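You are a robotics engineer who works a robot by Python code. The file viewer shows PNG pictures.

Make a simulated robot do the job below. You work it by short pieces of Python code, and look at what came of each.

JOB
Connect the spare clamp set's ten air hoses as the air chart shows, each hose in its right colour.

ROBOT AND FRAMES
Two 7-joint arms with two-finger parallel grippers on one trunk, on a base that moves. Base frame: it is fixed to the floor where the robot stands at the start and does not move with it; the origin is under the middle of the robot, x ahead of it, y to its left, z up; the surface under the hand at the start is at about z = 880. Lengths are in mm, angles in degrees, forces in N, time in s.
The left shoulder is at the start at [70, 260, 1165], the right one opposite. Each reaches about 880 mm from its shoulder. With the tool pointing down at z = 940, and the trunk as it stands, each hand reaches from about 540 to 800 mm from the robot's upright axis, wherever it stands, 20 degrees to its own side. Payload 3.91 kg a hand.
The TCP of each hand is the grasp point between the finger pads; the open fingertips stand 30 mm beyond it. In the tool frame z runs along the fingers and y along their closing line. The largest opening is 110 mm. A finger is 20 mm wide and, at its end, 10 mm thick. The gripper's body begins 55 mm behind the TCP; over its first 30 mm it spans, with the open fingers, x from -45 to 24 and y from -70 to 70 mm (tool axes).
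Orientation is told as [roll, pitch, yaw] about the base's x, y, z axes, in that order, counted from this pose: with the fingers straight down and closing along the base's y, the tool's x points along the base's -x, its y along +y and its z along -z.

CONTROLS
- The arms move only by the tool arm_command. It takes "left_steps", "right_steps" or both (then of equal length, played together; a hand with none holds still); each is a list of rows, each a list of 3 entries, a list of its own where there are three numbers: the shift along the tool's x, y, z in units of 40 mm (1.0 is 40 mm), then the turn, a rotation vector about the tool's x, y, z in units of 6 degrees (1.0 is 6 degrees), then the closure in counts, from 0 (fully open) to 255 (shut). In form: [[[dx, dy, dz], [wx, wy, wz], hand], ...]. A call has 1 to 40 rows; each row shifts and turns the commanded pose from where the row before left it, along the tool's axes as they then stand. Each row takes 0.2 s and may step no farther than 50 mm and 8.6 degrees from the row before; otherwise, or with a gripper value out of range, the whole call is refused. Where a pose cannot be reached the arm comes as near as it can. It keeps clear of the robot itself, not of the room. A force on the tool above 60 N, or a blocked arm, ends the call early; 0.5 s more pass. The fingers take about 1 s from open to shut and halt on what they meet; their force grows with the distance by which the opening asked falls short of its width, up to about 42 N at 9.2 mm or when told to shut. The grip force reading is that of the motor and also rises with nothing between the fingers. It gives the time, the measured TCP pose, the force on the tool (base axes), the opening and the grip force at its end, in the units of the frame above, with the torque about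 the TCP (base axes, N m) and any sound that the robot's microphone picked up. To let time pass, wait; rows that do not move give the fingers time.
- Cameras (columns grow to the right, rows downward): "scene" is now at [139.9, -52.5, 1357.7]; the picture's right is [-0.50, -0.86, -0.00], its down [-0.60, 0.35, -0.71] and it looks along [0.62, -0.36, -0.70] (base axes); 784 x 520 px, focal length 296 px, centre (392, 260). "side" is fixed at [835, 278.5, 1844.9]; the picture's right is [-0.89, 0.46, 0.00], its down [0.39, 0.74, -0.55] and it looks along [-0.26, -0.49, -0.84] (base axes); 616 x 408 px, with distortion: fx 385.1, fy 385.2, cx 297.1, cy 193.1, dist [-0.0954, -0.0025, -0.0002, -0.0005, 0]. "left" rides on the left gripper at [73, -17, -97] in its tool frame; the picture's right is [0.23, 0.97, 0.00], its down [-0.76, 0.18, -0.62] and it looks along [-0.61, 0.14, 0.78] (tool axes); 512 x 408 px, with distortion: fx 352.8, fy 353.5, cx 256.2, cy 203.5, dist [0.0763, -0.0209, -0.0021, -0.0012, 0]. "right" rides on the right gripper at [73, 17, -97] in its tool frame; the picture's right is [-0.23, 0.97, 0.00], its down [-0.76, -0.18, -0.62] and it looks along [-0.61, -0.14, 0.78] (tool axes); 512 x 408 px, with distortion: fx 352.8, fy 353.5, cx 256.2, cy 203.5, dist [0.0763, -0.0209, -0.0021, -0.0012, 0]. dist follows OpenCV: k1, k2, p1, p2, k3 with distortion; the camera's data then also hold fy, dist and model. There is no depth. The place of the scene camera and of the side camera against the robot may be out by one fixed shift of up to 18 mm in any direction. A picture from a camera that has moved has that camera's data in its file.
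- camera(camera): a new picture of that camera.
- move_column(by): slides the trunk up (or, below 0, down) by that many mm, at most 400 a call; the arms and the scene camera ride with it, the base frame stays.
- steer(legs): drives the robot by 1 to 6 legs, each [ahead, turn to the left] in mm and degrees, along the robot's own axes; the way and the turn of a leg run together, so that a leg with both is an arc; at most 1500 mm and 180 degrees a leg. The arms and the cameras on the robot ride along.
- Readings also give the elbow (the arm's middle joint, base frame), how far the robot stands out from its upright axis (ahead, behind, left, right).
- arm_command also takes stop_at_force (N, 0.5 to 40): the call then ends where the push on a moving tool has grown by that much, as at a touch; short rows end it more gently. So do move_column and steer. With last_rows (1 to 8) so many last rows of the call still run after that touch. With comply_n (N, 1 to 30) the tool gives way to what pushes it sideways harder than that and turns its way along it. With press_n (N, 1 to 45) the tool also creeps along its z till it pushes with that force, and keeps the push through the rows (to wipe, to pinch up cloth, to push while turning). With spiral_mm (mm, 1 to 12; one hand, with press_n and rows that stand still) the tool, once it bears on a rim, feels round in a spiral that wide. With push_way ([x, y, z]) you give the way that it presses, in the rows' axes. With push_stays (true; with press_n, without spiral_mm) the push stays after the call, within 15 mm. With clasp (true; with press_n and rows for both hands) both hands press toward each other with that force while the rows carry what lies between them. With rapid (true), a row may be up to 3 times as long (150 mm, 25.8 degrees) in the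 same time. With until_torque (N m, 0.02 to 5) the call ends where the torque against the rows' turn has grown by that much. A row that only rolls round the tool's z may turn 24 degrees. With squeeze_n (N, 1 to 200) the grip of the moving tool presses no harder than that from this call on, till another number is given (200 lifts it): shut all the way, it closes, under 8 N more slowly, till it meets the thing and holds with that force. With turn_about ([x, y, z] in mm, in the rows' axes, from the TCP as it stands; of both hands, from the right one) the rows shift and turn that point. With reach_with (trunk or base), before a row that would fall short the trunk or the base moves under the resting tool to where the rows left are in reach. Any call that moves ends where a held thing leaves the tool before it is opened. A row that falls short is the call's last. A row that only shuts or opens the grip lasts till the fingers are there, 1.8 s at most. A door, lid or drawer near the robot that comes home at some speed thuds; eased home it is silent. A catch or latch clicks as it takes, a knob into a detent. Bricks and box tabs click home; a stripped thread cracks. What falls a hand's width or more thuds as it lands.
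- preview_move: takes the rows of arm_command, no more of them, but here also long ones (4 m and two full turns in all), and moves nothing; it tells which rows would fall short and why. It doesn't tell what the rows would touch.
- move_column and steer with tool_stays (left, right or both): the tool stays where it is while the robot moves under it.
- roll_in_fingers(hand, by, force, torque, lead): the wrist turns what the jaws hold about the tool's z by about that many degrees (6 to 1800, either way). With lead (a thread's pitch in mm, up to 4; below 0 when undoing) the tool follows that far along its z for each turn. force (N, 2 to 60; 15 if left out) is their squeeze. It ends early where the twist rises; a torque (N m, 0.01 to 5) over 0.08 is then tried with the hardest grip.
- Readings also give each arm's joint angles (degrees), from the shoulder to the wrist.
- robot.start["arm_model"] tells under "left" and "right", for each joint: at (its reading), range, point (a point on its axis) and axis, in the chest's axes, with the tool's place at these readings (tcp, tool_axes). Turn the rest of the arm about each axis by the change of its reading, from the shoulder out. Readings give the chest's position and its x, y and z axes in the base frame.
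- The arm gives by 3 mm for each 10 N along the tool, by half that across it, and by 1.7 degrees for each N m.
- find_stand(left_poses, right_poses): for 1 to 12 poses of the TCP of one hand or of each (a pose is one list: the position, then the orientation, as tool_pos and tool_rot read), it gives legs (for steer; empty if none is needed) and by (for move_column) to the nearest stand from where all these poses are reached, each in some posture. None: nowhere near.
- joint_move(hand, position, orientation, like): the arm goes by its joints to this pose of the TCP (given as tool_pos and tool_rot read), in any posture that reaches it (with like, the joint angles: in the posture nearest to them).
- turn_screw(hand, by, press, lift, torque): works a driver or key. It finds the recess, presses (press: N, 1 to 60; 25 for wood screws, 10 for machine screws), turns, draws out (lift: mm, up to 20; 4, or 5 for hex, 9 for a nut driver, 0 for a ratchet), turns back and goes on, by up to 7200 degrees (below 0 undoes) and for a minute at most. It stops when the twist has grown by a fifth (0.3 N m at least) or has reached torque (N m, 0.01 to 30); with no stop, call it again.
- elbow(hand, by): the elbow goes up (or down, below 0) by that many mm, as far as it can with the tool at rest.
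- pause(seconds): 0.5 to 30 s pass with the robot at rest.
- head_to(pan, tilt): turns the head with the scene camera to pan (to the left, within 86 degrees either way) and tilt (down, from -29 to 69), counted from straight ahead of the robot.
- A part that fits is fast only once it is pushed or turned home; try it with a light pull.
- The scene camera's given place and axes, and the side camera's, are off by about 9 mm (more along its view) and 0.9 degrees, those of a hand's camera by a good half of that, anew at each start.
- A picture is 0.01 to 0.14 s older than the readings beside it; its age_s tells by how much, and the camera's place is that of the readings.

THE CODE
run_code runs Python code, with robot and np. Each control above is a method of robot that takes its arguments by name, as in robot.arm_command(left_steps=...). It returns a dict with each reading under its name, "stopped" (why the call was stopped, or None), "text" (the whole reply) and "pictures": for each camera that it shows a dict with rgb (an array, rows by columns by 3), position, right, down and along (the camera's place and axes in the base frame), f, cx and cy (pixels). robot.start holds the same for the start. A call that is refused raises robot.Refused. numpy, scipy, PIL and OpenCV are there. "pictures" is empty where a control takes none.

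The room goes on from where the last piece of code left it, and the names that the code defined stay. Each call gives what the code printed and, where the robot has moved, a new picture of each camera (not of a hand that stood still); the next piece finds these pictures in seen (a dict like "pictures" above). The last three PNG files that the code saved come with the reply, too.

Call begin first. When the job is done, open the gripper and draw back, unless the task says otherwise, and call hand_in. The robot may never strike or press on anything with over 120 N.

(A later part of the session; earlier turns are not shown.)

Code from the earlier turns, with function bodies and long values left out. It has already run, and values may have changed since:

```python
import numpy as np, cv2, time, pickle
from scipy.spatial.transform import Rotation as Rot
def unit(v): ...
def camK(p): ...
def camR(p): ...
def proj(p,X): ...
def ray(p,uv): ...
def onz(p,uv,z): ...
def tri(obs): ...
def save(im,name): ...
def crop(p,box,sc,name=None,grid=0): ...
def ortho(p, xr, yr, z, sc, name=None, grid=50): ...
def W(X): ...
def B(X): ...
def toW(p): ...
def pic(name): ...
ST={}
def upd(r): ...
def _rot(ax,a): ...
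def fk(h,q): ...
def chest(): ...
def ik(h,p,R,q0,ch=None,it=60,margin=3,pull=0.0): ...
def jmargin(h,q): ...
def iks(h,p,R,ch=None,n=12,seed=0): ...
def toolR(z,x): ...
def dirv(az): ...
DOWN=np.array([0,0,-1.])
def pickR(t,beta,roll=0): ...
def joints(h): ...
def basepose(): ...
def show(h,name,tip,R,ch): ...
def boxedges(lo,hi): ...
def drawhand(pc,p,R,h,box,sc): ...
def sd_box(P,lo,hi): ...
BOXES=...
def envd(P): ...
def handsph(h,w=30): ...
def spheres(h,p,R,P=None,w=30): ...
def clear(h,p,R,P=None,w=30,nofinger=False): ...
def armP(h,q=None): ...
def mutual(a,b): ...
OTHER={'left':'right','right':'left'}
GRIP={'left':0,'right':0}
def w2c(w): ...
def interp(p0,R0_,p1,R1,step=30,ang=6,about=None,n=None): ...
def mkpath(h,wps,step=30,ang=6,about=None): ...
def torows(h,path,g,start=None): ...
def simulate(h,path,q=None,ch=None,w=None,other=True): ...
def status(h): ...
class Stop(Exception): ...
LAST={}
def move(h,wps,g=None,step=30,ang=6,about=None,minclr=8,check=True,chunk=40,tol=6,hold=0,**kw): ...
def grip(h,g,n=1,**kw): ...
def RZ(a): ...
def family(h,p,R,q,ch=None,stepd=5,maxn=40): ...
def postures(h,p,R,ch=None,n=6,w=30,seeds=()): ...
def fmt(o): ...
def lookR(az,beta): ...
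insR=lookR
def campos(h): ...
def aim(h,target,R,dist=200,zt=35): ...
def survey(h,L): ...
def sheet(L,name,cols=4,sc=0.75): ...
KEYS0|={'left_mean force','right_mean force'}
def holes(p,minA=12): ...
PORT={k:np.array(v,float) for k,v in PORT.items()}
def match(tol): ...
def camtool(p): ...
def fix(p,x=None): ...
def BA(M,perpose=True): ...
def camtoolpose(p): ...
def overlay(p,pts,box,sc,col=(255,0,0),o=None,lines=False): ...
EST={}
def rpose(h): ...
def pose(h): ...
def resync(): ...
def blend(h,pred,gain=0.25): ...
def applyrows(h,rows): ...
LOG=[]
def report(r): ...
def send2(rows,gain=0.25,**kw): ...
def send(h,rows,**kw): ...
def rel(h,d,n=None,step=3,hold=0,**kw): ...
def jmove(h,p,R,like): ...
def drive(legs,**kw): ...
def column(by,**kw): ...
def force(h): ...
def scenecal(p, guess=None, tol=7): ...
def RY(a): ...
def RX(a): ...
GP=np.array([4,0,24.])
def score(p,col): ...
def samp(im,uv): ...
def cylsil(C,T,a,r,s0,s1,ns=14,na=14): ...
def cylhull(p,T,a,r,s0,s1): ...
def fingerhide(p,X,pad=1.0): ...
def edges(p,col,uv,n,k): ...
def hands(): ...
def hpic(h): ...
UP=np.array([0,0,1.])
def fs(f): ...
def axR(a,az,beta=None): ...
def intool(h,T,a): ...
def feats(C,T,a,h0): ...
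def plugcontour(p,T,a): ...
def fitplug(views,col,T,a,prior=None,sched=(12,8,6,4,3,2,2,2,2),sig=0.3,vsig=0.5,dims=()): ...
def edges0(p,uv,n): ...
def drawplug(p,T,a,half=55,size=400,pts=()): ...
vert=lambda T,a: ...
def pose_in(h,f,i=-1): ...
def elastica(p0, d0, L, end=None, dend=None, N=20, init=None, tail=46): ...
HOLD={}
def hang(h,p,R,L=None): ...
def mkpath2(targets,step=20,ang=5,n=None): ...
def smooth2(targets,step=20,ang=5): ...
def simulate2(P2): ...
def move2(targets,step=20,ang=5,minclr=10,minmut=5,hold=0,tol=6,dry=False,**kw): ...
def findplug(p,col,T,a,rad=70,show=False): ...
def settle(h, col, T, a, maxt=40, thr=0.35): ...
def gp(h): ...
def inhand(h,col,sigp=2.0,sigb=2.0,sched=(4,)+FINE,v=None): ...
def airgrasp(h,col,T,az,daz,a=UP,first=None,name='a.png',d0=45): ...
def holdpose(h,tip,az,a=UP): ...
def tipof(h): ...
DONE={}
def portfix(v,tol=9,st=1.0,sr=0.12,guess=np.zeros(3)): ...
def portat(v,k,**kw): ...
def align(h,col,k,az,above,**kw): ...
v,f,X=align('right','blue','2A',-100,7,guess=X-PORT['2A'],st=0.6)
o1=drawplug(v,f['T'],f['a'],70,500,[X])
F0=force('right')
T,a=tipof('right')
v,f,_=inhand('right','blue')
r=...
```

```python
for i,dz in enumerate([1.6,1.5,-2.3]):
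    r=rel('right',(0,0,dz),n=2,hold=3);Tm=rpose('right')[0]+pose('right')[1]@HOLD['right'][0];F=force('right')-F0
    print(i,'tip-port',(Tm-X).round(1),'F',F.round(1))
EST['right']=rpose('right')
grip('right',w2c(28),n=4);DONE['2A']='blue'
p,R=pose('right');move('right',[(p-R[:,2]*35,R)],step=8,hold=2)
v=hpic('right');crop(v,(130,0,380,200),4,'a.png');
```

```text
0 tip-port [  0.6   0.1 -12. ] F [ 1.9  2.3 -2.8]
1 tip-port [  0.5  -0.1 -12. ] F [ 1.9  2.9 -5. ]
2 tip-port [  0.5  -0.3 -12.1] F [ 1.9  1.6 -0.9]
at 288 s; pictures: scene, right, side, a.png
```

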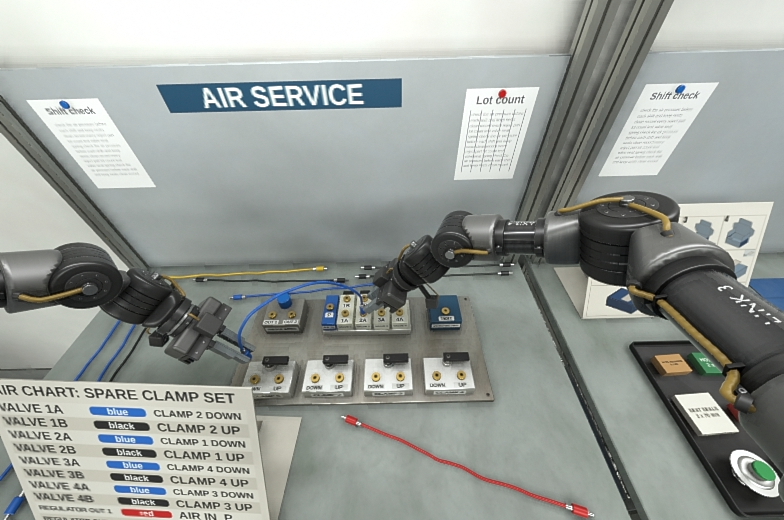

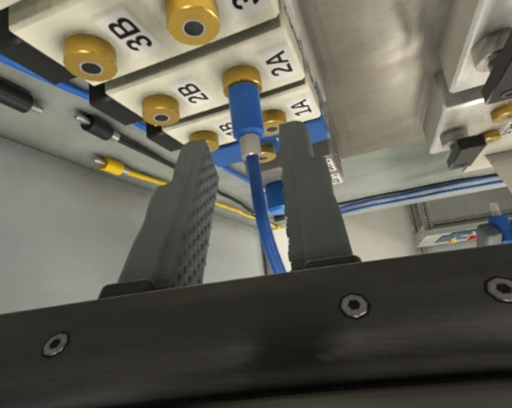

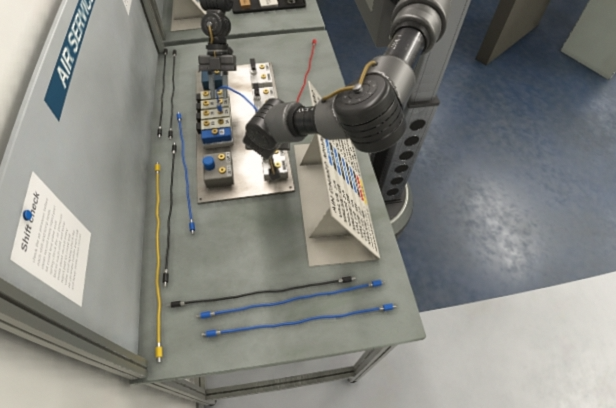

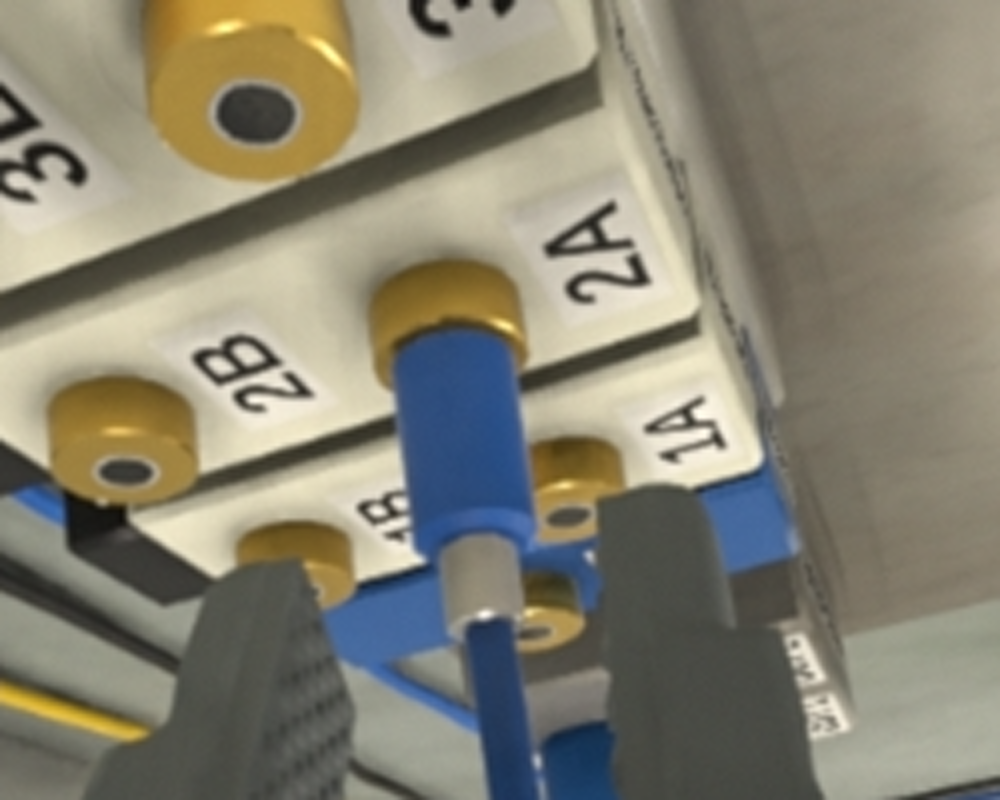

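```python
lib14=r'''
BOXES.pop('gusset',None);BOXES.update(g1=((480,-215,880),(598,60,940)),g2=((480,-215,880),(562,60,1000)),g3=((480,-215,880),(535,60,1060)))
def craw(h,d,n=2,hold=3):
    # contact move: the pose estimate follows the command, not the reading
    p,R=pose(h);r=rel(h,d,n=n,hold=hold);EST[h]=(p+np.array(d,float),R)
    if r['stopped']: EST[h]=rpose(h);raise Stop(str(r['stopped']))
    return r
def insert(h,col,k,az,name='a.png',hover=True,release=True,back=35,wopen=27,minclr=6):
    if hover: move2({h:holdpose(h,PORT[k]+[0,0,22],az)},step=12,ang=3,hold=2,minclr=minclr,minmut=0)
    v,f,X=align(h,col,k,az,22);O=[drawplug(v,f['T'],f['a'],95,380,[X])]
    if f['inl']<0.6 or np.abs(X-PORT[k]).max()>5: save(O[0],name);raise Stop('doubtful fit')
    p,R=holdpose(h,X+[0,0,7],az);send(h,torows(h,interp(*pose(h),p,R,3,1)+[(p,R)]*2,GRIP[h]),gain=0)
    v,f,X=align(h,col,k,az,7,guess=X-PORT[k],st=0.6);O.append(drawplug(v,f['T'],f['a'],70,380,[X]))
    T,a=tipof(h);craw(h,X+[0,0,2]-T);F0=force(h);z0=rpose(h)[0][2]-2
    def state(tag):
        F=force(h)-F0;d=z0-rpose(h)[0][2];return F,d,f'{tag}:{d:.1f}mm/{F[2]:.0f}N({F[0]:.0f},{F[1]:.0f})'
    craw(h,(0,0,-6),n=6);F,d,s_=state('in');log=[s_]
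    if F[2]>4.5:
        v=hpic(h);O.append(drawplug(v,*tipof(h),70,380,[X]));save(np.hstack(O),name);craw(h,(0,0,11),n=4);print(log);raise Stop('on the rim')
    snap=False
    for i,dz in enumerate([4,3.5,3,2.5,2,2,1.5,1.5,1.5]):
        r=craw(h,(0,0,-dz),n=3);F,d,s_=state('push');log.append(s_)
        if 'snap' in r['text']: snap=True;break
        if F[2]>22: break
    if snap: craw(h,(0,0,-1.5));F,d,s_=state('home');log.append(s_)
    for i in range(4):
        if F[2]<-3.5: break
        craw(h,(0,0,(F[2]+5)/2.2),n=4);F,d,s_=state('pull');log.append(s_)
    craw(h,(0,0,F[2]/2.2));F,d,s_=state('rest');log.append(s_);print('  ',' '.join(log))
    v=hpic(h);O.append(drawplug(v,*tipof(h),70,380,[X]))
    if not snap or d<9.5: save(np.hstack(O),name);raise Stop('not home')
    DONE[k]=col
    if release:
        grip(h,w2c(wopen),n=4);HOLD.pop(h);p,R=pose(h);send(h,torows(h,interp(p,R,p-R[:,2]*back,R,7)+[(p-R[:,2]*back,R)],GRIP[h]))
        v=hpic(h);O.append(drawplug(v,X-[0,0,12],UP,70,380))
    save(np.hstack(O),name);print('  seated',k,col)
'''
open('lib14.py','w').write(lib14); exec(lib14)
p,R=pose('right');move2({'right':(p+[-20,-120,110],R)})
insert('left','blue','C1D',80)
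```

```text
inhand left: centre [ 3.65  1.   23.83] beta 38.2 ay 0.000 tip [18.51  1.   42.68] n=[36] med=0.14 inl=1.0
  port C1D: shift [ 1.2   0.1  -0.17] from ['C1D'] err [0.]
  tip-port [-1.09 -0.01 22.09] tilt [-0.   0.1]
  inhand left: centre [ 3.65  0.97 23.84] beta 38.2 ay -0.001 tip [18.48  1.01 42.71] n=[39] med=0.09 inl=0.92
  port C1D: shift [ 0.98 -0.41  0.71] from ['C1D'] err [0.]
  tip-port [0.22 0.46 6.11] tilt [-0.1  0.1]
   >> ['heard: snap']
   in:3.1mm/2N(0,0) push:5.8mm/5N(-0,0) push:9.6mm/10N(-1,1) push:12.1mm/8N(-1,2) home:13.9mm/9N(-1,2) pull:13.9mm/-6N(-0,2) rest:13.9mm/-0N(1,1)
  seated C1D blue
at 309 s; pictures: scene, right, left, side, a.png
```

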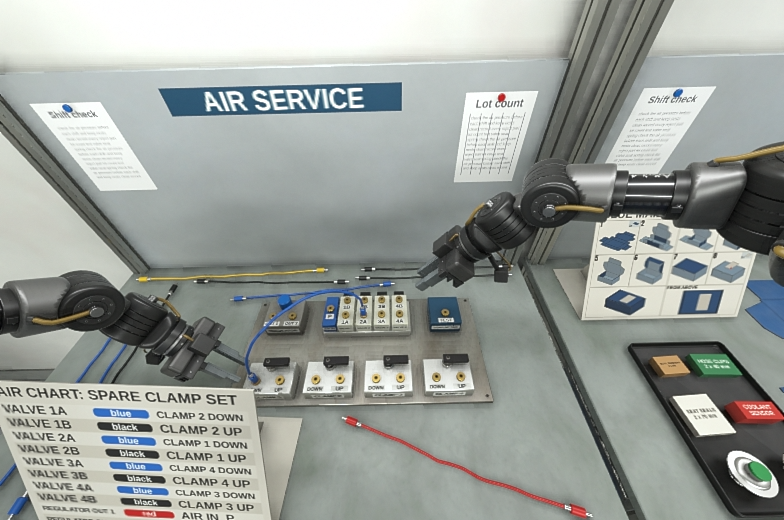

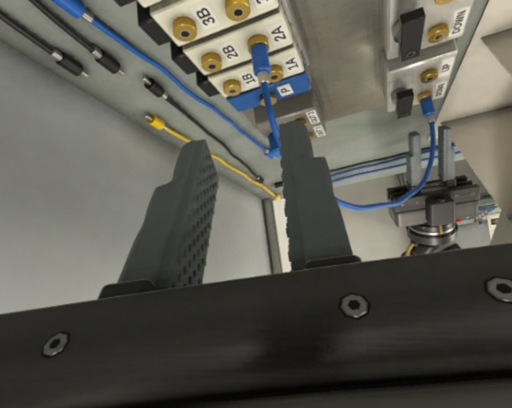

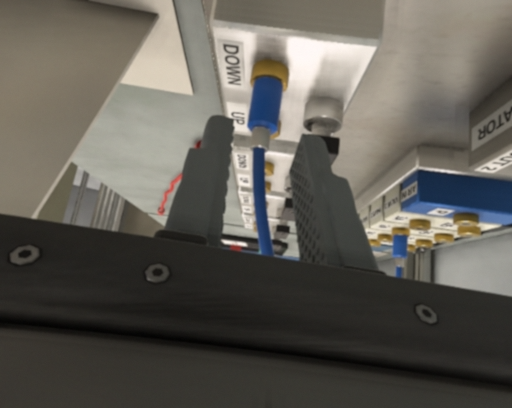

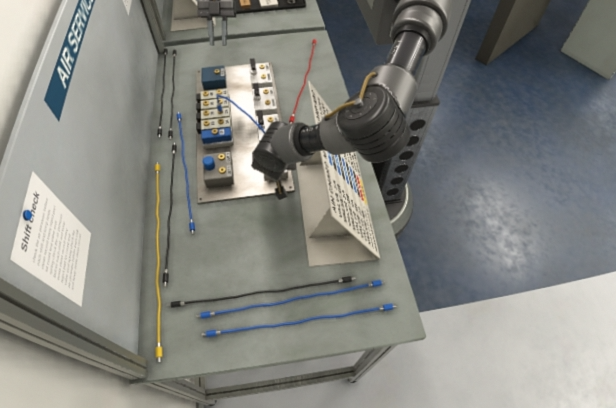

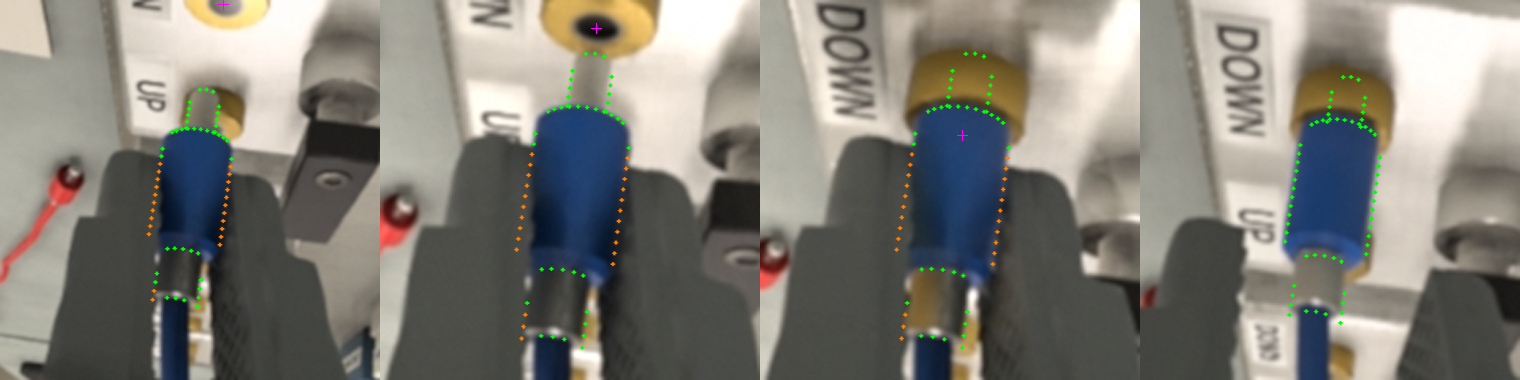

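```python
lib15=r'''
ARCH={}
def addarch(k1,k2,L=489.):
    C,u=elastica(PORT[k1]+[0,0,34],UP,L-92,PORT[k2]+[0,0,34],DOWN);ARCH[k1+'-'+k2]=C;return C
def dense(C,n=3):
    t=np.linspace(0,len(C)-1,n*len(C));return np.stack([np.interp(t,np.arange(len(C)),C[:,i]) for i in range(3)],1)
def hoseclr(h,p,R,P=None,w=14):
    C,r,nm=spheres(h,p,R,P,w);out=[]
    for k,A in ARCH.items():
        d=np.linalg.norm(C[:,None]-dense(A)[None],axis=2).min(1)-r-3;i=d.argmin();out.append((round(float(d[i])),nm[i],k))
    for k in DONE:
        A=PORT[k]+np.outer([5,12,19,28],UP);d=np.linalg.norm(C[:,None]-A[None],axis=2).min(1)-r-7.5;i=d.argmin();out.append((round(float(d[i])),nm[i],'plug'+k))
    return sorted(out)[:3]
def nomhold(tip,az,beta=38):
    R=insR(az,beta);return np.array(tip,float)+24*UP-R@GP,R
'''
open('lib15.py','w').write(lib15); exec(lib15)
C=addarch('2A','C1D');print(C[::3].round())
p,R=pose('left');move2({'left':(p+[70,10,130],R)});print(status('left'))
SEED={'left':[[85,35,-110,95,-40,15,60],[125,25,-100,100,-65,40,95]],'right':[[85,25,-110,95,-40,5,80],[125,15,-100,100,-65,35,90]]}
def best(h,p,R,ch=None):
    o=postures(h,np.array(p,float),R,ch,n=0,seeds=SEED[h]);return fmt(o[0]) if o else None
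ch=(np.array([225,-485,1425.]),np.eye(3))
for be in (10,25,40):
    print('L high',be,best('left',(740,-400,1575),insR(94,be),ch),'|',best('left',(740,-400,1575),RY(-35)@insR(94,be),ch))
print('R high',best('right',(740,-540,1550),insR(-90,25),ch))
print('R low',best('right',*nomhold((740,-520,1180),-95),ch),'L low',best('left',*nomhold((740,-420,1180),85),ch))
for az in (55,65,75): print('1A',az,best('left',*nomhold(PORT['1A']-[0,0,12],az)),hoseclr('left',*nomhold(PORT['1A']-[0,0,12],az)),clear('left',*nomhold(PORT['1A']-[0,0,12],az),nofinger=True))
for az in (-110,-130): print('C2D',az,best('right',*nomhold(PORT['C2D']-[0,0,12],az)),hoseclr('right',*nomhold(PORT['C2D']-[0,0,12],az)),clear('right',*nomhold(PORT['C2D']-[0,0,12],az),nofinger=True))
for az in (-55,-65): print('3B',az,best('right',*nomhold(PORT['3B']-[0,0,12],az)))
print('pick',best('left',(922,-85,911),insR(88,0)),best('left',(922,-85,911),RY(-15)@insR(88,0)))
upd(robot.head_to(pan=0,tilt=-20));s1=pic('scene');upd(robot.head_to(pan=0,tilt=45));save(s1['rgb'],'a.png')
```

```text
[[ 809. -412.  984.]
 [ 798. -395. 1039.]
 [ 771. -356. 1074.]
 [ 738. -307. 1086.]
 [ 705. -259. 1078.]
 [ 676. -215. 1051.]
 [ 655. -185. 1005.]]
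left: p=[ 726.1 -134.6 1123.8] z=[-0.1  -0.61 -0.79] x=[ 0.13  0.77 -0.62] F=[0.3 0.3 0.5] w=27.6 gf=0.2 q=[  97.   58. -116.   91.  -52.   38.   30.] elb=[ 520.   79. 1418.] clr=(95.9, 'body', 'chart')
L high 10 jm=14 clr=251 q=[ 152.   -0. -133.   67.  -69.   76.   67.] elb=[ 493. -249. 1748.] | jm=17 clr=343 q=[ 153.   17. -108.  100.  -65.   25.   91.] elb=[ 473. -142. 1750.]
L high 25 jm=23 clr=255 q=[ 147.   16. -118.   79.  -56.   64.   86.] elb=[ 509. -148. 1729.] | jm=23 clr=330 q=[144.  28. -98. 105. -61.  19.  89.] elb=[ 503.  -74. 1705.]
L high 40 jm=32 clr=258 q=[ 138.   28. -103.   87.  -50.   53.   95.] elb=[ 532.  -73. 1680.] | jm=33 clr=319 q=[137.  37. -94. 109. -49.  17.  86.] elb=[ 515.  -23. 1660.]
R high jm=26 clr=249 q=[ 143.   14. -112.   79.  -58.   60.   84.] elb=[ 531. -812. 1715.]
R low jm=35 clr=260 q=[  99.   31. -101.  109.  -43.    8.   87.] elb=[ 633. -911. 1470.] L low jm=39 clr=234 q=[  98.   33. -101.  105.  -45.   18.   74.] elb=[ 626.  -43. 1467.]
1A 55 jm=24 clr=99 q=[  77.    5. -123.   32.  -59.   58.    1.] elb=[ 662. -221. 1305.] [(23, 'body', '2A-C1D'), (23, 'finger', 'plug2A'), (170, 'body', 'plugC1D')] (16.9, 'cam', 'knob')
1A 65 jm=32 clr=98 q=[  77.   16. -112.   49.  -52.   43.   17.] elb=[ 657. -156. 1311.] [(15, 'body', '2A-C1D'), (25, 'finger', 'plug2A'), (161, 'body', 'plugC1D')] (16.6, 'cam', 'knob')
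1A 75 jm=37 clr=97 q=[  77.   22. -110.   61.  -43.   34.   33.] elb=[ 646. -113. 1314.] [(4, 'body', '2A-C1D'), (27, 'finger', 'plug2A'), (155, 'body', 'plugC1D')] (20.7, 'cam', 'knob')
C2D -110 jm=24 clr=93 q=[ 50.   1. -85.  88. -43. -40.  73.] elb=[ 589. -724. 1164.] [(60, 'body', '2A-C1D'), (109, 'body', 'plug2A'), (114, 'finger', 'plugC1D')] (29.9, 'body', 'levers')
C2D -130 jm=21 clr=60 q=[ 43.  -2. -81.  91. -39. -60.  81.] elb=[ 558. -708. 1132.] [(80, 'body', '2A-C1D'), (110, 'finger', 'plugC1D'), (129, 'body', 'plug2A')] (31.8, 'body', 'levers')
3B -55 None
3B -65 None
pick None jm=22 clr=69 q=[  72.   20. -125.   26.  -38.   20.   24.] elb=[ 637. -127. 1273.]
at 316 s; pictures: scene, left, side, a.png
```

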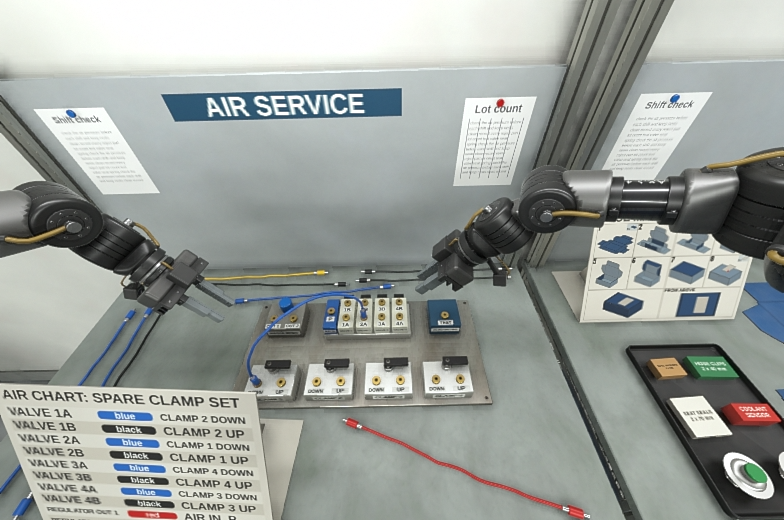

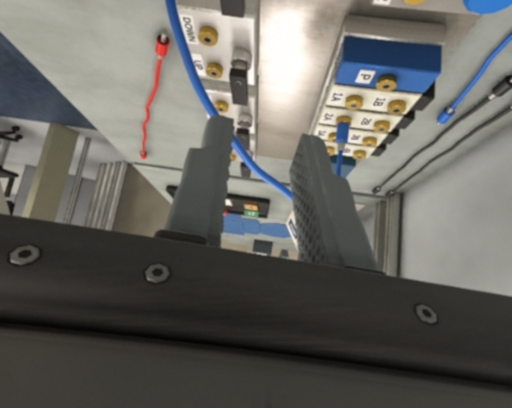

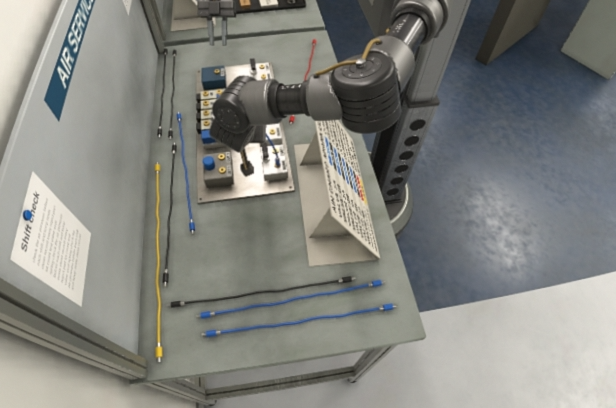

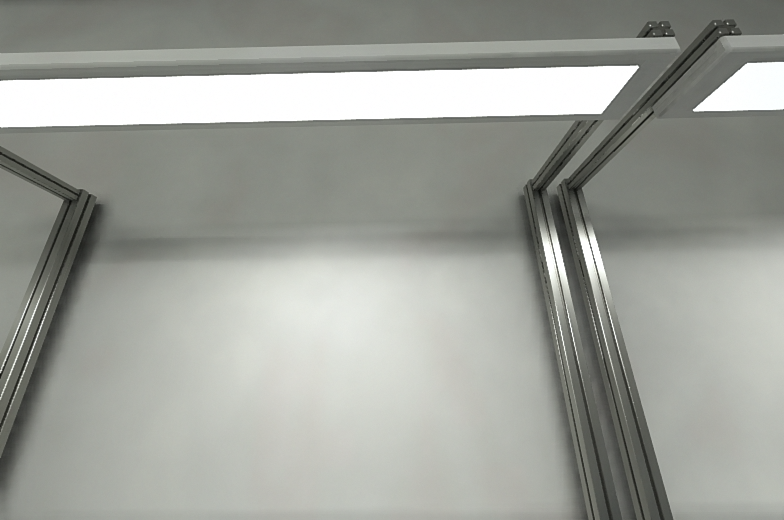

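```python
BOXES['lamp']=((610,-2500,1940),(800,400,2100))
def best(h,p,R,ch=None,n=0):
    o=postures(h,np.array(p,float),R,ch,n=n,seeds=SEED[h]);return o[0] if o else None
def tp(t,beta,c,roll=0):
    R=pickR(t,beta,roll);return np.array(c,float)-R@[0,0,24],R
K=[('left','1A',nomhold(PORT['1A']-[0,0,12],65)),('left','1B',nomhold(PORT['1B']-[0,0,12],85)),('left','C1U',nomhold(PORT['C1U']-[0,0,12],60)),('left','P',nomhold(PORT['P']-[0,0,12],85)),('left','O1',nomhold(PORT['O1']-[0,0,12],90)),
('right','C2D',nomhold(PORT['C2D']-[0,0,12],-110)),('right','2B',nomhold(PORT['2B']-[0,0,12],-90)),('right','3B',nomhold(PORT['3B']-[0,0,12],-60)),('right','4B',nomhold(PORT['4B']-[0,0,12],-80)),('right','C3U',nomhold(PORT['C3U']-[0,0,12],-160)),('right','C4U',nomhold(PORT['C4U']-[0,0,12],-115)),('right','L',nomhold(PORT['L']-[0,0,12],-90)),
('left','blueBack',tp((0,1,0),90,(920,-60,887))),('left','black1',tp((0,1,0),90,(985,90,887),-8)),('left','blueL1',tp((1,0,0),50,(860,272,887))),('left','blackL',tp((1,0,0),50,(950,186,887))),('right','black2',tp((0,-1,0),90,(985,-440,887),8))]
print(K[13][2][1][:,2],K[16][2][1][:,2])
sts=[(260,-350,1380),(260,-230,1380),(320,-300,1380),(320,-230,1330)]
for h,nm,(p,R) in K:
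    o=[best(h,p,R,(np.array(s_,float),np.eye(3)),n=2) for s_ in sts]
    print(f'{h[0]} {nm:9}',' | '.join('   none   ' if a is None else f"jm{a['jm']:3.0f} c{a['clr']:4.0f}" for a in o))
```

```text
[ 0.14  0.   -0.99] [ 0.14 -0.   -0.99]
l 1A        jm 31 c  95 | jm 12 c  98 | jm 31 c  98 | jm 22 c  67
l 1B        jm 34 c  83 | jm 15 c  91 | jm 34 c  95 | jm 25 c  68
l C1U       jm 37 c  77 | jm 40 c  75 | jm 30 c  67 | jm 28 c  70
l P         jm 38 c  97 | jm 26 c  75 | jm 39 c  97 | jm 33 c  66
l O1        jm 36 c  93 | jm 38 c  93 | jm 37 c 103 | jm 40 c  78
r C2D       jm 30 c  93 | jm 22 c  93 | jm 17 c  83 | jm  6 c  93
r 2B        jm 35 c 127 | jm 38 c 127 | jm 41 c 127 | jm 41 c 127
r 3B        jm 28 c  70 | jm 21 c  70 | jm 34 c  70 | jm 29 c  70
r 4B        jm 38 c 112 | jm 34 c 112 | jm 35 c 112 | jm 34 c 112
r C3U       jm 11 c 146 | jm 11 c 146 | jm  4 c 129 |    none   
r C4U       jm 25 c 119 | jm 36 c 119 | jm 22 c 119 | jm 24 c 119
r L         jm 36 c 146 | jm 35 c 146 | jm 42 c 146 | jm 34 c 146
l blueBack  jm 22 c  69 | jm 13 c  69 | jm 27 c  69 | jm 24 c  69
l black1       none    |    none    | jm 30 c  34 | jm 27 c  34
l blueL1    jm 38 c  62 | jm 36 c 115 | jm 38 c 111 | jm 37 c 115
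l blackL    jm 28 c  57 | jm 37 c  91 | jm 38 c  83 | jm 39 c  88
r black2       none    |    none    | jm 24 c  34 | jm 26 c  34
at 316 s; pictures: none, as the robot has not moved
```

```python
def rpos(d):
    b=basepose();return np.r_[b[:2],0]+RZ(b[2])@np.array(d,float)
def park(h,z=1330):
    b=basepose();sg=1 if h=='left' else -1;return rpos((470,sg*200,z)),insR(b[2]+sg*100,38)
move2({'left':park('left',1340),'right':park('right',1340)},step=30,ang=6)
def goto(u,v,hd=0):
    b=basepose();d=np.array([u,v])-b[:2];a=np.degrees(np.arctan2(d[1],d[0]));L=np.linalg.norm(d)
    if abs(a)>100: a=a-180*np.sign(a);L=-L
    drive([[0,float(a-b[2])],[float(L),0]]);b=basepose();drive([[0,float(hd-b[2])]])
goto(280,-300)
print(status('left'));print(status('right'))
```

```text
>> ['stops so far: 1', "stopped in leg 2: the robot was blocked (the scanner: something stands in the base's way); the commanded pose is now the measured one"]
base [ 274.76 -350.62   72.  ]
   >> ['stops so far: 1']
base [ 271.8  -346.75    0.3 ]
left: p=[ 738.9 -137.4 1338.9] z=[ 0.11 -0.61 -0.79] x=[-0.14  0.78 -0.62] F=[-0.3 -0.3 -0.7] w=27.6 gf=0.0 q=[115.  56. -95. 121. -56.  26.  90.] elb=[ 556.  207. 1506.] clr=(227.5, 'cam', 'chart')
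right: p=[ 741.5 -537.5 1340.9] z=[ 0.11  0.6  -0.79] x=[-0.14 -0.78 -0.61] F=[-0.9  0.5 -0.8] w=28.2 gf=0.1 q=[116.  54. -95. 121. -55.  25.  92.] elb=[ 569. -894. 1512.] clr=(234.3, 'body', 'wall')
at 332 s; pictures: scene, right, left, side
```

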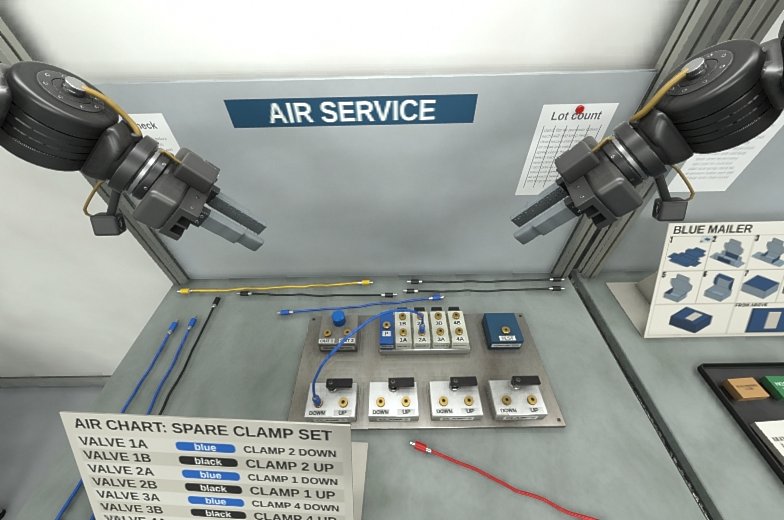

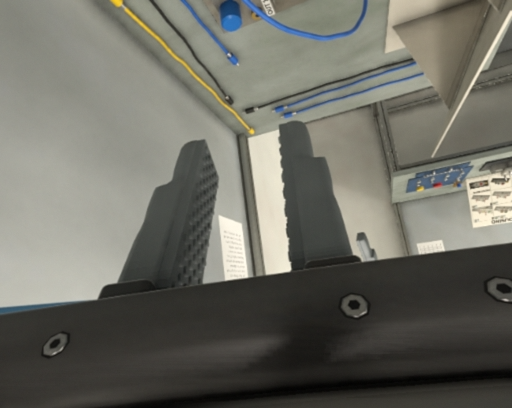

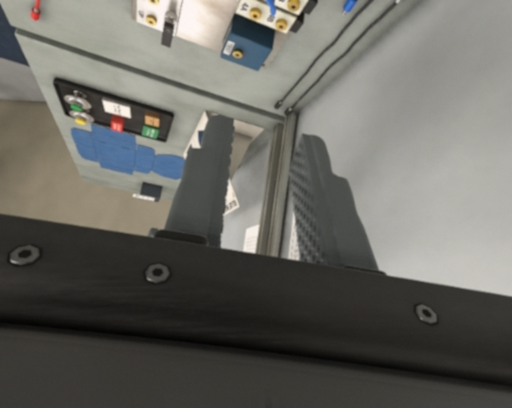

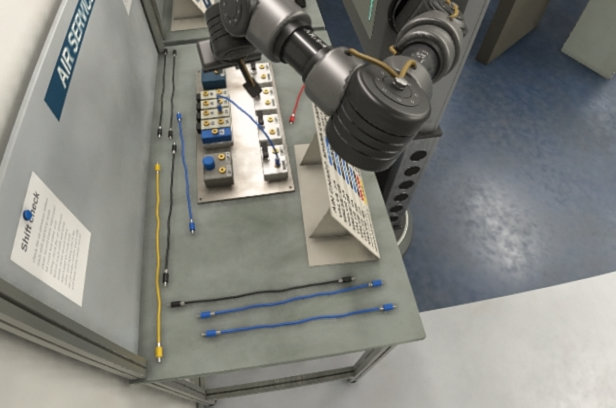

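```python
KEYS0|={'stops so far'}
def look(h,tg,az,be,dist,minclr=20,w=None):
    R=insR(az,be);p=aim(h,tg,R,dist)
    if w is not None: GRIP[h]=w2c(w)
    move2({h:(p,R)},step=30,ang=6,hold=2,minclr=minclr);return hpic(h)
v=look('right',(800,-500,950),-110,10,300,w=70);X,ks=portat(v,'3A',tol=14,st=5,sr=0.5)
v2=look('left',(880,-150,900),95,0,330,w=70);X,ks=portat(v2,'O1',tol=14,st=5,sr=0.5);print(status('left'))
ortho(v2,(870,1070),(-330,20),886,4,'a.png',grid=20);
```

```text
port 3A: shift [-0.42  3.28 -0.48] from ['1A', '1B', '2B', 'C2D', 'C2U', '3A', '3B', 'C3D', 'C3U', '4A', '4B', 'L'] err [0.1 0.1 0.1 0.1 0.1 0.  0.  0.  0.1 0.1 0.  0. ]
  port O1: shift [0. 0. 0.] from [] err []
left: p=[ 852.8  -66.5 1089.8] z=[ 0. -0. -1.] x=[-0.09  1.   -0.  ] F=[-0.6  0.3 -0.4] w=69.6 gf=0.1 q=[  99.   29. -119.   84.  -66.   10.   60.] elb=[ 684.   74. 1446.] clr=(116.7, 'body', 'wall')
at 340 s; pictures: scene, right, left, side, a.png
```

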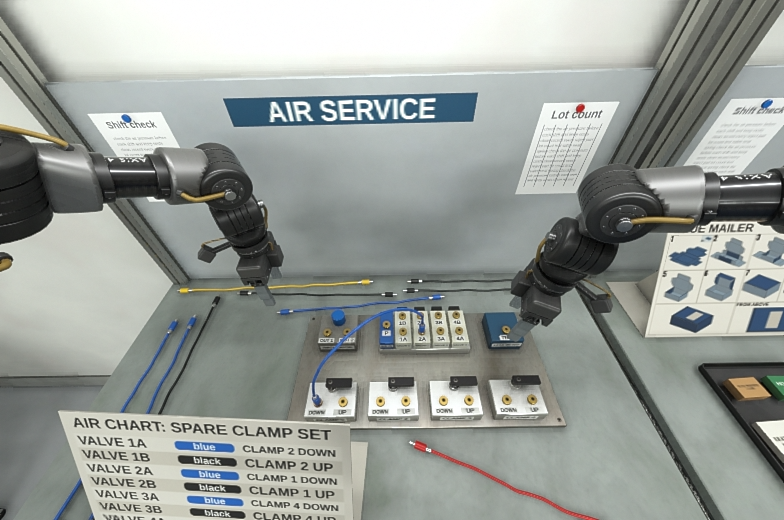

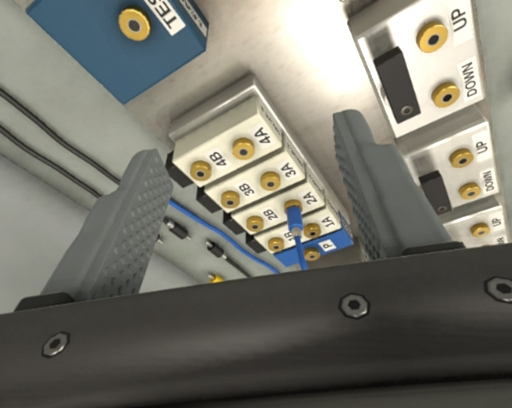

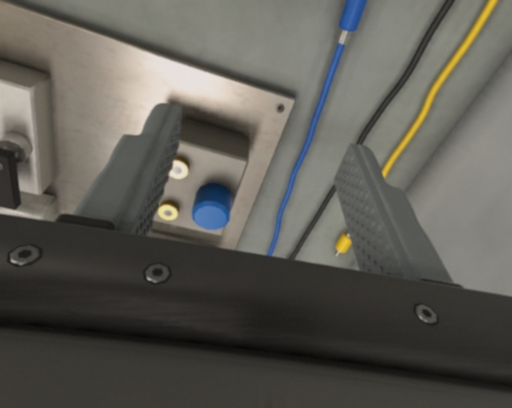

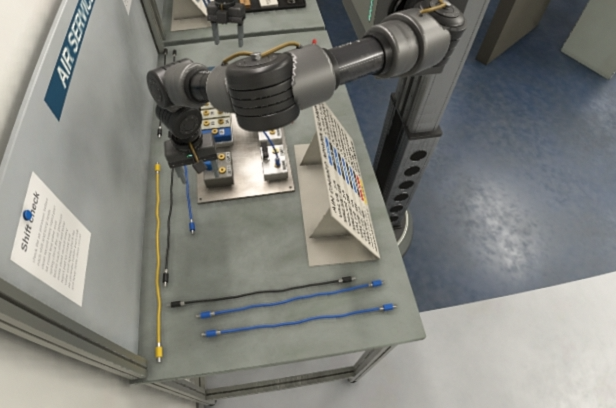

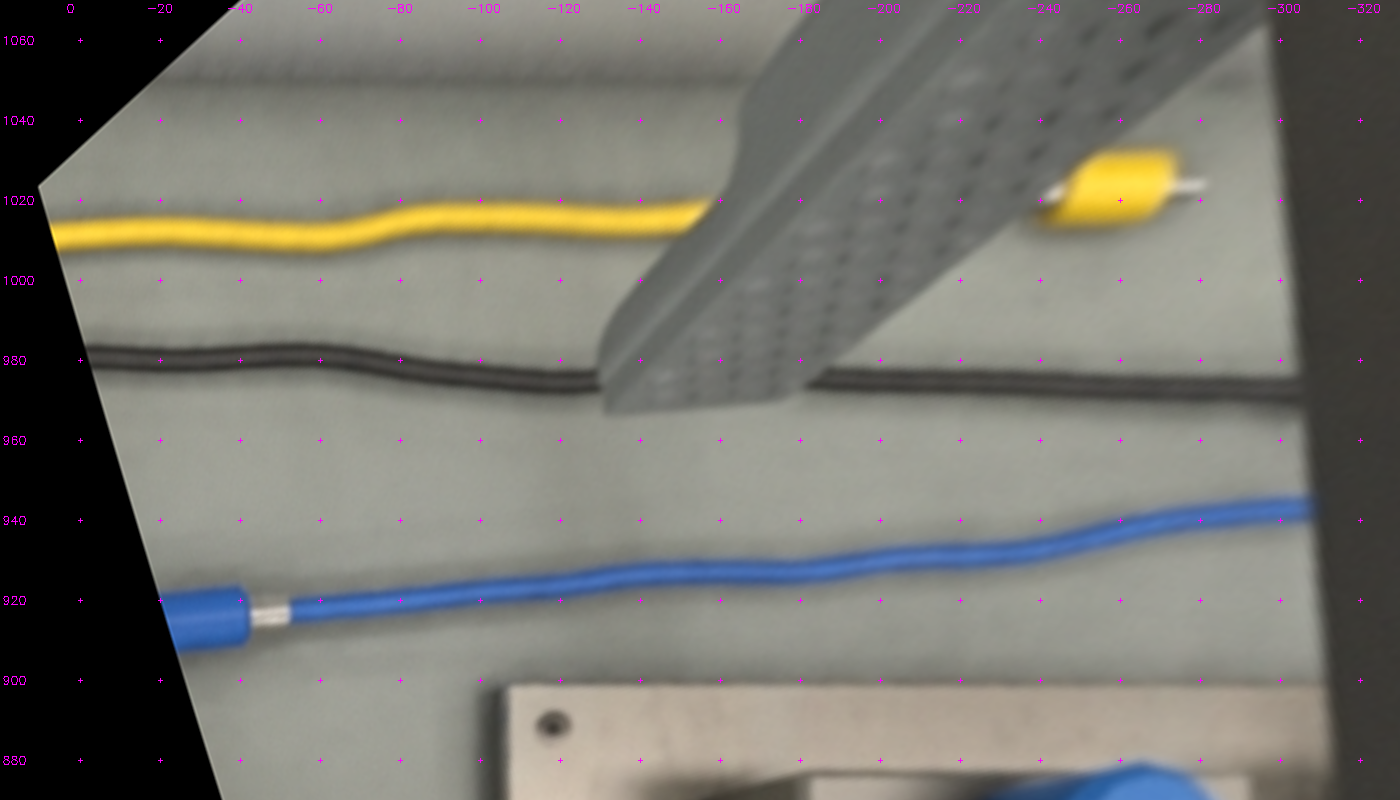

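```python
lib16=r'''
def reloc(v,**kw):
    d,Q,ks,e=portfix(v,tol=16,st=6,sr=0.6,**kw);c0=v['tool'][0]
    if len(ks)<3 or np.median(e)>0.5: print('reloc failed',ks,e);return
    X0=np.array([PORT[k] for k in ks]);X1=(X0-c0)@Q.T+c0+d;m0=X0.mean(0);m1=X1.mean(0)
    yaw=Rot.from_matrix(Q).as_rotvec()[2]*(1 if len(ks)>=5 else 0);Z=RZ(np.degrees(yaw));m1[2]=m0[2]
    for k in PORT: PORT[k]=Z@(PORT[k]-m0)+m1
    print('reloc',(m1-m0).round(1),np.degrees(yaw).round(2),len(ks))
def pickat(h,xy,R,wopen=24,zt=26,minclr=8,lift=0.8):
    # fingertip middle goes to xy, down to a light touch on the bench, then shuts
    low=max(x_*-R[2,0]+y_*-R[2,1] for x_ in(-10,10) for y_ in(-wopen/2-9,wopen/2+9))
    tip=np.array([xy[0],xy[1],880+low]);p=tip-R[:,2]*30;p[:2]+=R[:2,2]*(30-zt);GRIP[h]=w2c(wopen)
    move2({h:(p+[0,0,45],R)},step=25,ang=5,minclr=minclr);move2({h:(p+[0,0,9],R)},step=10,hold=1,minclr=minclr)
    v=hpic(h)
    r=rel(h,(0,0,-15),n=10,stop_at_force=3)
    if not r['stopped']: raise Stop('no touch')
    print('  touch at',(pose(h)[0]-p).round(1));rel(h,(0,0,lift));grip(h,255,n=5);print(status(h));return v
'''
open('lib16.py','w').write(lib16); exec(lib16)
_report=report
def report(r):
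    LAST['r']=r
    ex=[l for l in r['text'].split('\n') if l.split(':')[0] not in KEYS0]
    if ex:
        LOG.append((ST['time'],ex));ex=[e[:110] for e in ex if 'changed by as much as was asked' not in e]
        if ex: print('   >>',ex)
reloc(v)
move2({'right':park('right',1250)},step=30)
v=pickat('left',(919.4,-78.5),insR(95,0))
p,R=pose('left');move2({'left':(p+[0,-15,70],R)});print(status('left'))
save(v['rgb'],'a.png')
```

```text
reloc [-0.3  3.5  0. ] -0.36 12
  touch at [ 2.2 -1.6 -0. ]
left: p=[921.5 -79.6 911. ] z=[ 0. -0. -1.] x=[-0.09  1.   -0.  ] F=[ 1.2 -1.  -1. ] w=4.7 gf=42.8 q=[  74.    7. -130.   30.  -52.   25.   42.] elb=[ 697.  -64. 1286.] clr=(33.6, 'body', 'reg')
left: p=[921.4 -94.4 981.4] z=[ 0. -0. -1.] x=[-0.09  1.   -0.  ] F=[ 0.1  0.4 -0.4] w=4.7 gf=41.7 q=[  83.   12. -122.   47.  -60.   17.   46.] elb=[ 706.  -30. 1349.] clr=(48.3, 'body', 'wall')
at 355 s; pictures: scene, right, left, side, a.png
```

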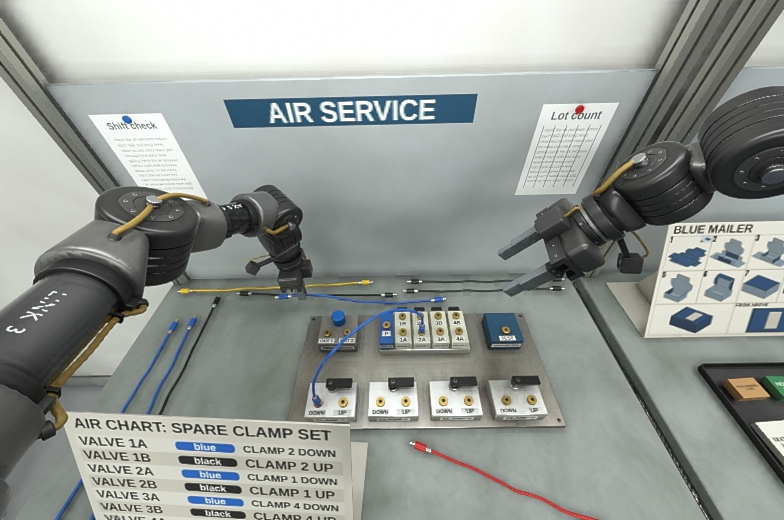

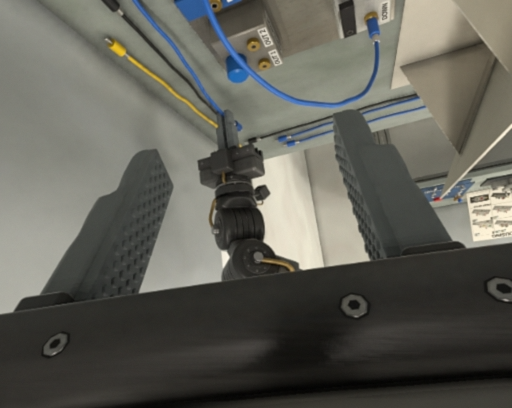

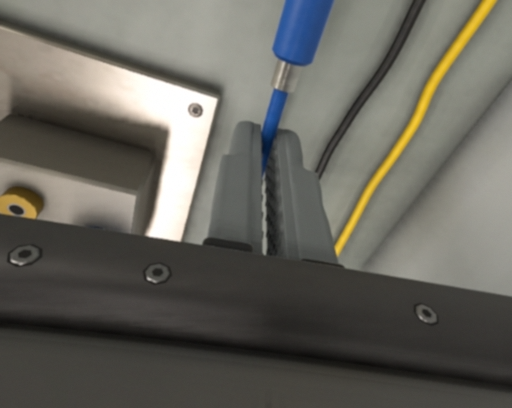

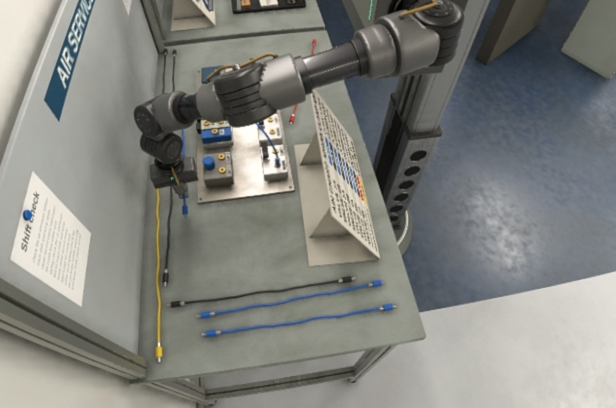

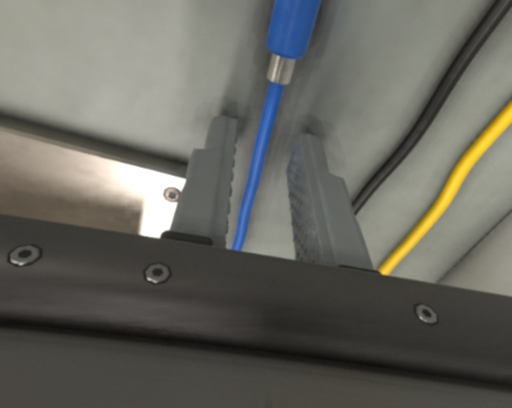

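```python
lib17=r'''
def hangfeed(h,L=489.,s=72,tt=None):
    # where the far plug hangs from a hand that holds the hose s behind the near tip; tt: hose leaving direction in tool axes
    p,R=pose(h);d0=R@(np.array([-1.,0,0]) if tt is None else unit(tt));C,u=elastica(p+R@[0,0,26]+10*d0,d0,L-s-10-46);return C[-1]+46*u[-1]
def swap(hA,col,G,L=489.,az=None,wait=2,sB=72):
    # hA holds plug A, the other hand holds the hose near plug B: bring B to hang, let go, take it by its body
    hB=OTHER[hA];sg=1 if hA=='right' else -1;G=np.array(G,float);zm=G[2]-130
    Ra=insR(-95*sg,30);Rb=insR(92*sg,35)
    move2({hA:(np.array([G[0],G[1]-30*sg,zm-15])-Ra@GP,Ra),hB:(np.array([G[0],G[1]+220*sg,zm+45])-Rb@[0,0,26],Rb)})
    Ra=insR(-90*sg,20);pa=G-Ra@GP;C,u=hang(hA,pa,Ra,L);g=C[-1]-(sB-46)*u[-1]+[0,8*sg,-5];Rb=insR(90*sg,62)
    move2({hA:(pa,Ra),hB:(g-Rb@[0,0,26],Rb)},hold=2)
    grip(hB,w2c(14 if sB>50 else 21),n=4);upd(robot.pause(seconds=wait));grip(hB,w2c(55),n=4)
    Tg=C[-1]+46*u[-1]+[0,-6*sg,-9];p,R=pose(hB);move2({hB:(p-R[:,2]*35,R)},step=10)
    return Tg
'''
open('lib17.py','w').write(lib17); exec(lib17)
for p,R in [((935,-160,1130),RY(-8)@insR(95,0)),((935,-250,1290),RY(-20)@insR(94,8)),((900,-290,1450),RY(-20)@insR(94,15)),((770,-270,1565),RY(-12)@insR(92,18))]:
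    move2({'left':(p,R)},step=22)
print(status('left'));Tg=hangfeed('left');print(Tg)
upd(robot.pause(seconds=5))
airgrasp('right','blue',Tg,-95,-30,d0=60)
```

```text
left: p=[ 770.1 -269.8 1564.7] z=[ 0.21 -0.31 -0.93] x=[ 0.03  0.95 -0.31] F=[ 0.2 -0.6 -0.7] w=4.7 gf=42.0 q=[ 147.   15. -105.   83.  -72.   49.   79.] elb=[ 547.  -15. 1715.] clr=(100.0, 'j5', 'lamp')
[ 772.11 -384.69 1183.72]
  settled 12s spread 0.08 score 1.18 T=[ 772.9 -375.2 1173.7] a=[0. 0. 1.] n=[60] med=0.06 inl=0.92
  settled 1s spread 0.43 score 1.15 T=[ 771.9 -374.2 1172.6] a=[0.   0.01 1.  ] n=[57] med=0.1 inl=0.91
  2 views T=[ 771.9 -376.2 1174.2] a=[-0.  0.  1.] n=[59, 58] med=0.1 inl=0.95 0.3
  3 views T=[ 771.9 -376.3 1174.4] a=[-0.  0.  1.] n=[59, 59, 58] med=0.12 inl=0.95 0.3
  in tool: centre [ 3.89  0.09 23.78] beta 37.7 ay 0.001
  inhand right: centre [ 3.64  0.55 23.77] beta 37.5 ay 0.001 tip [18.25  0.53 42.81] n=[41] med=0.22 inl=0.93
right: p=[ 771.5 -387.9 1220.2] z=[ 0.05  0.61 -0.79] x=[-0.07 -0.79 -0.61] F=[ 0.3  0.4 -0.3] w=13.1 gf=41.8 q=[100.  31. -99. 113. -45.   7.  91.] elb=[ 680. -772. 1456.] clr=(202.2, 'body', 'wall')
at 401 s; pictures: scene, right, left, side, a.png
```

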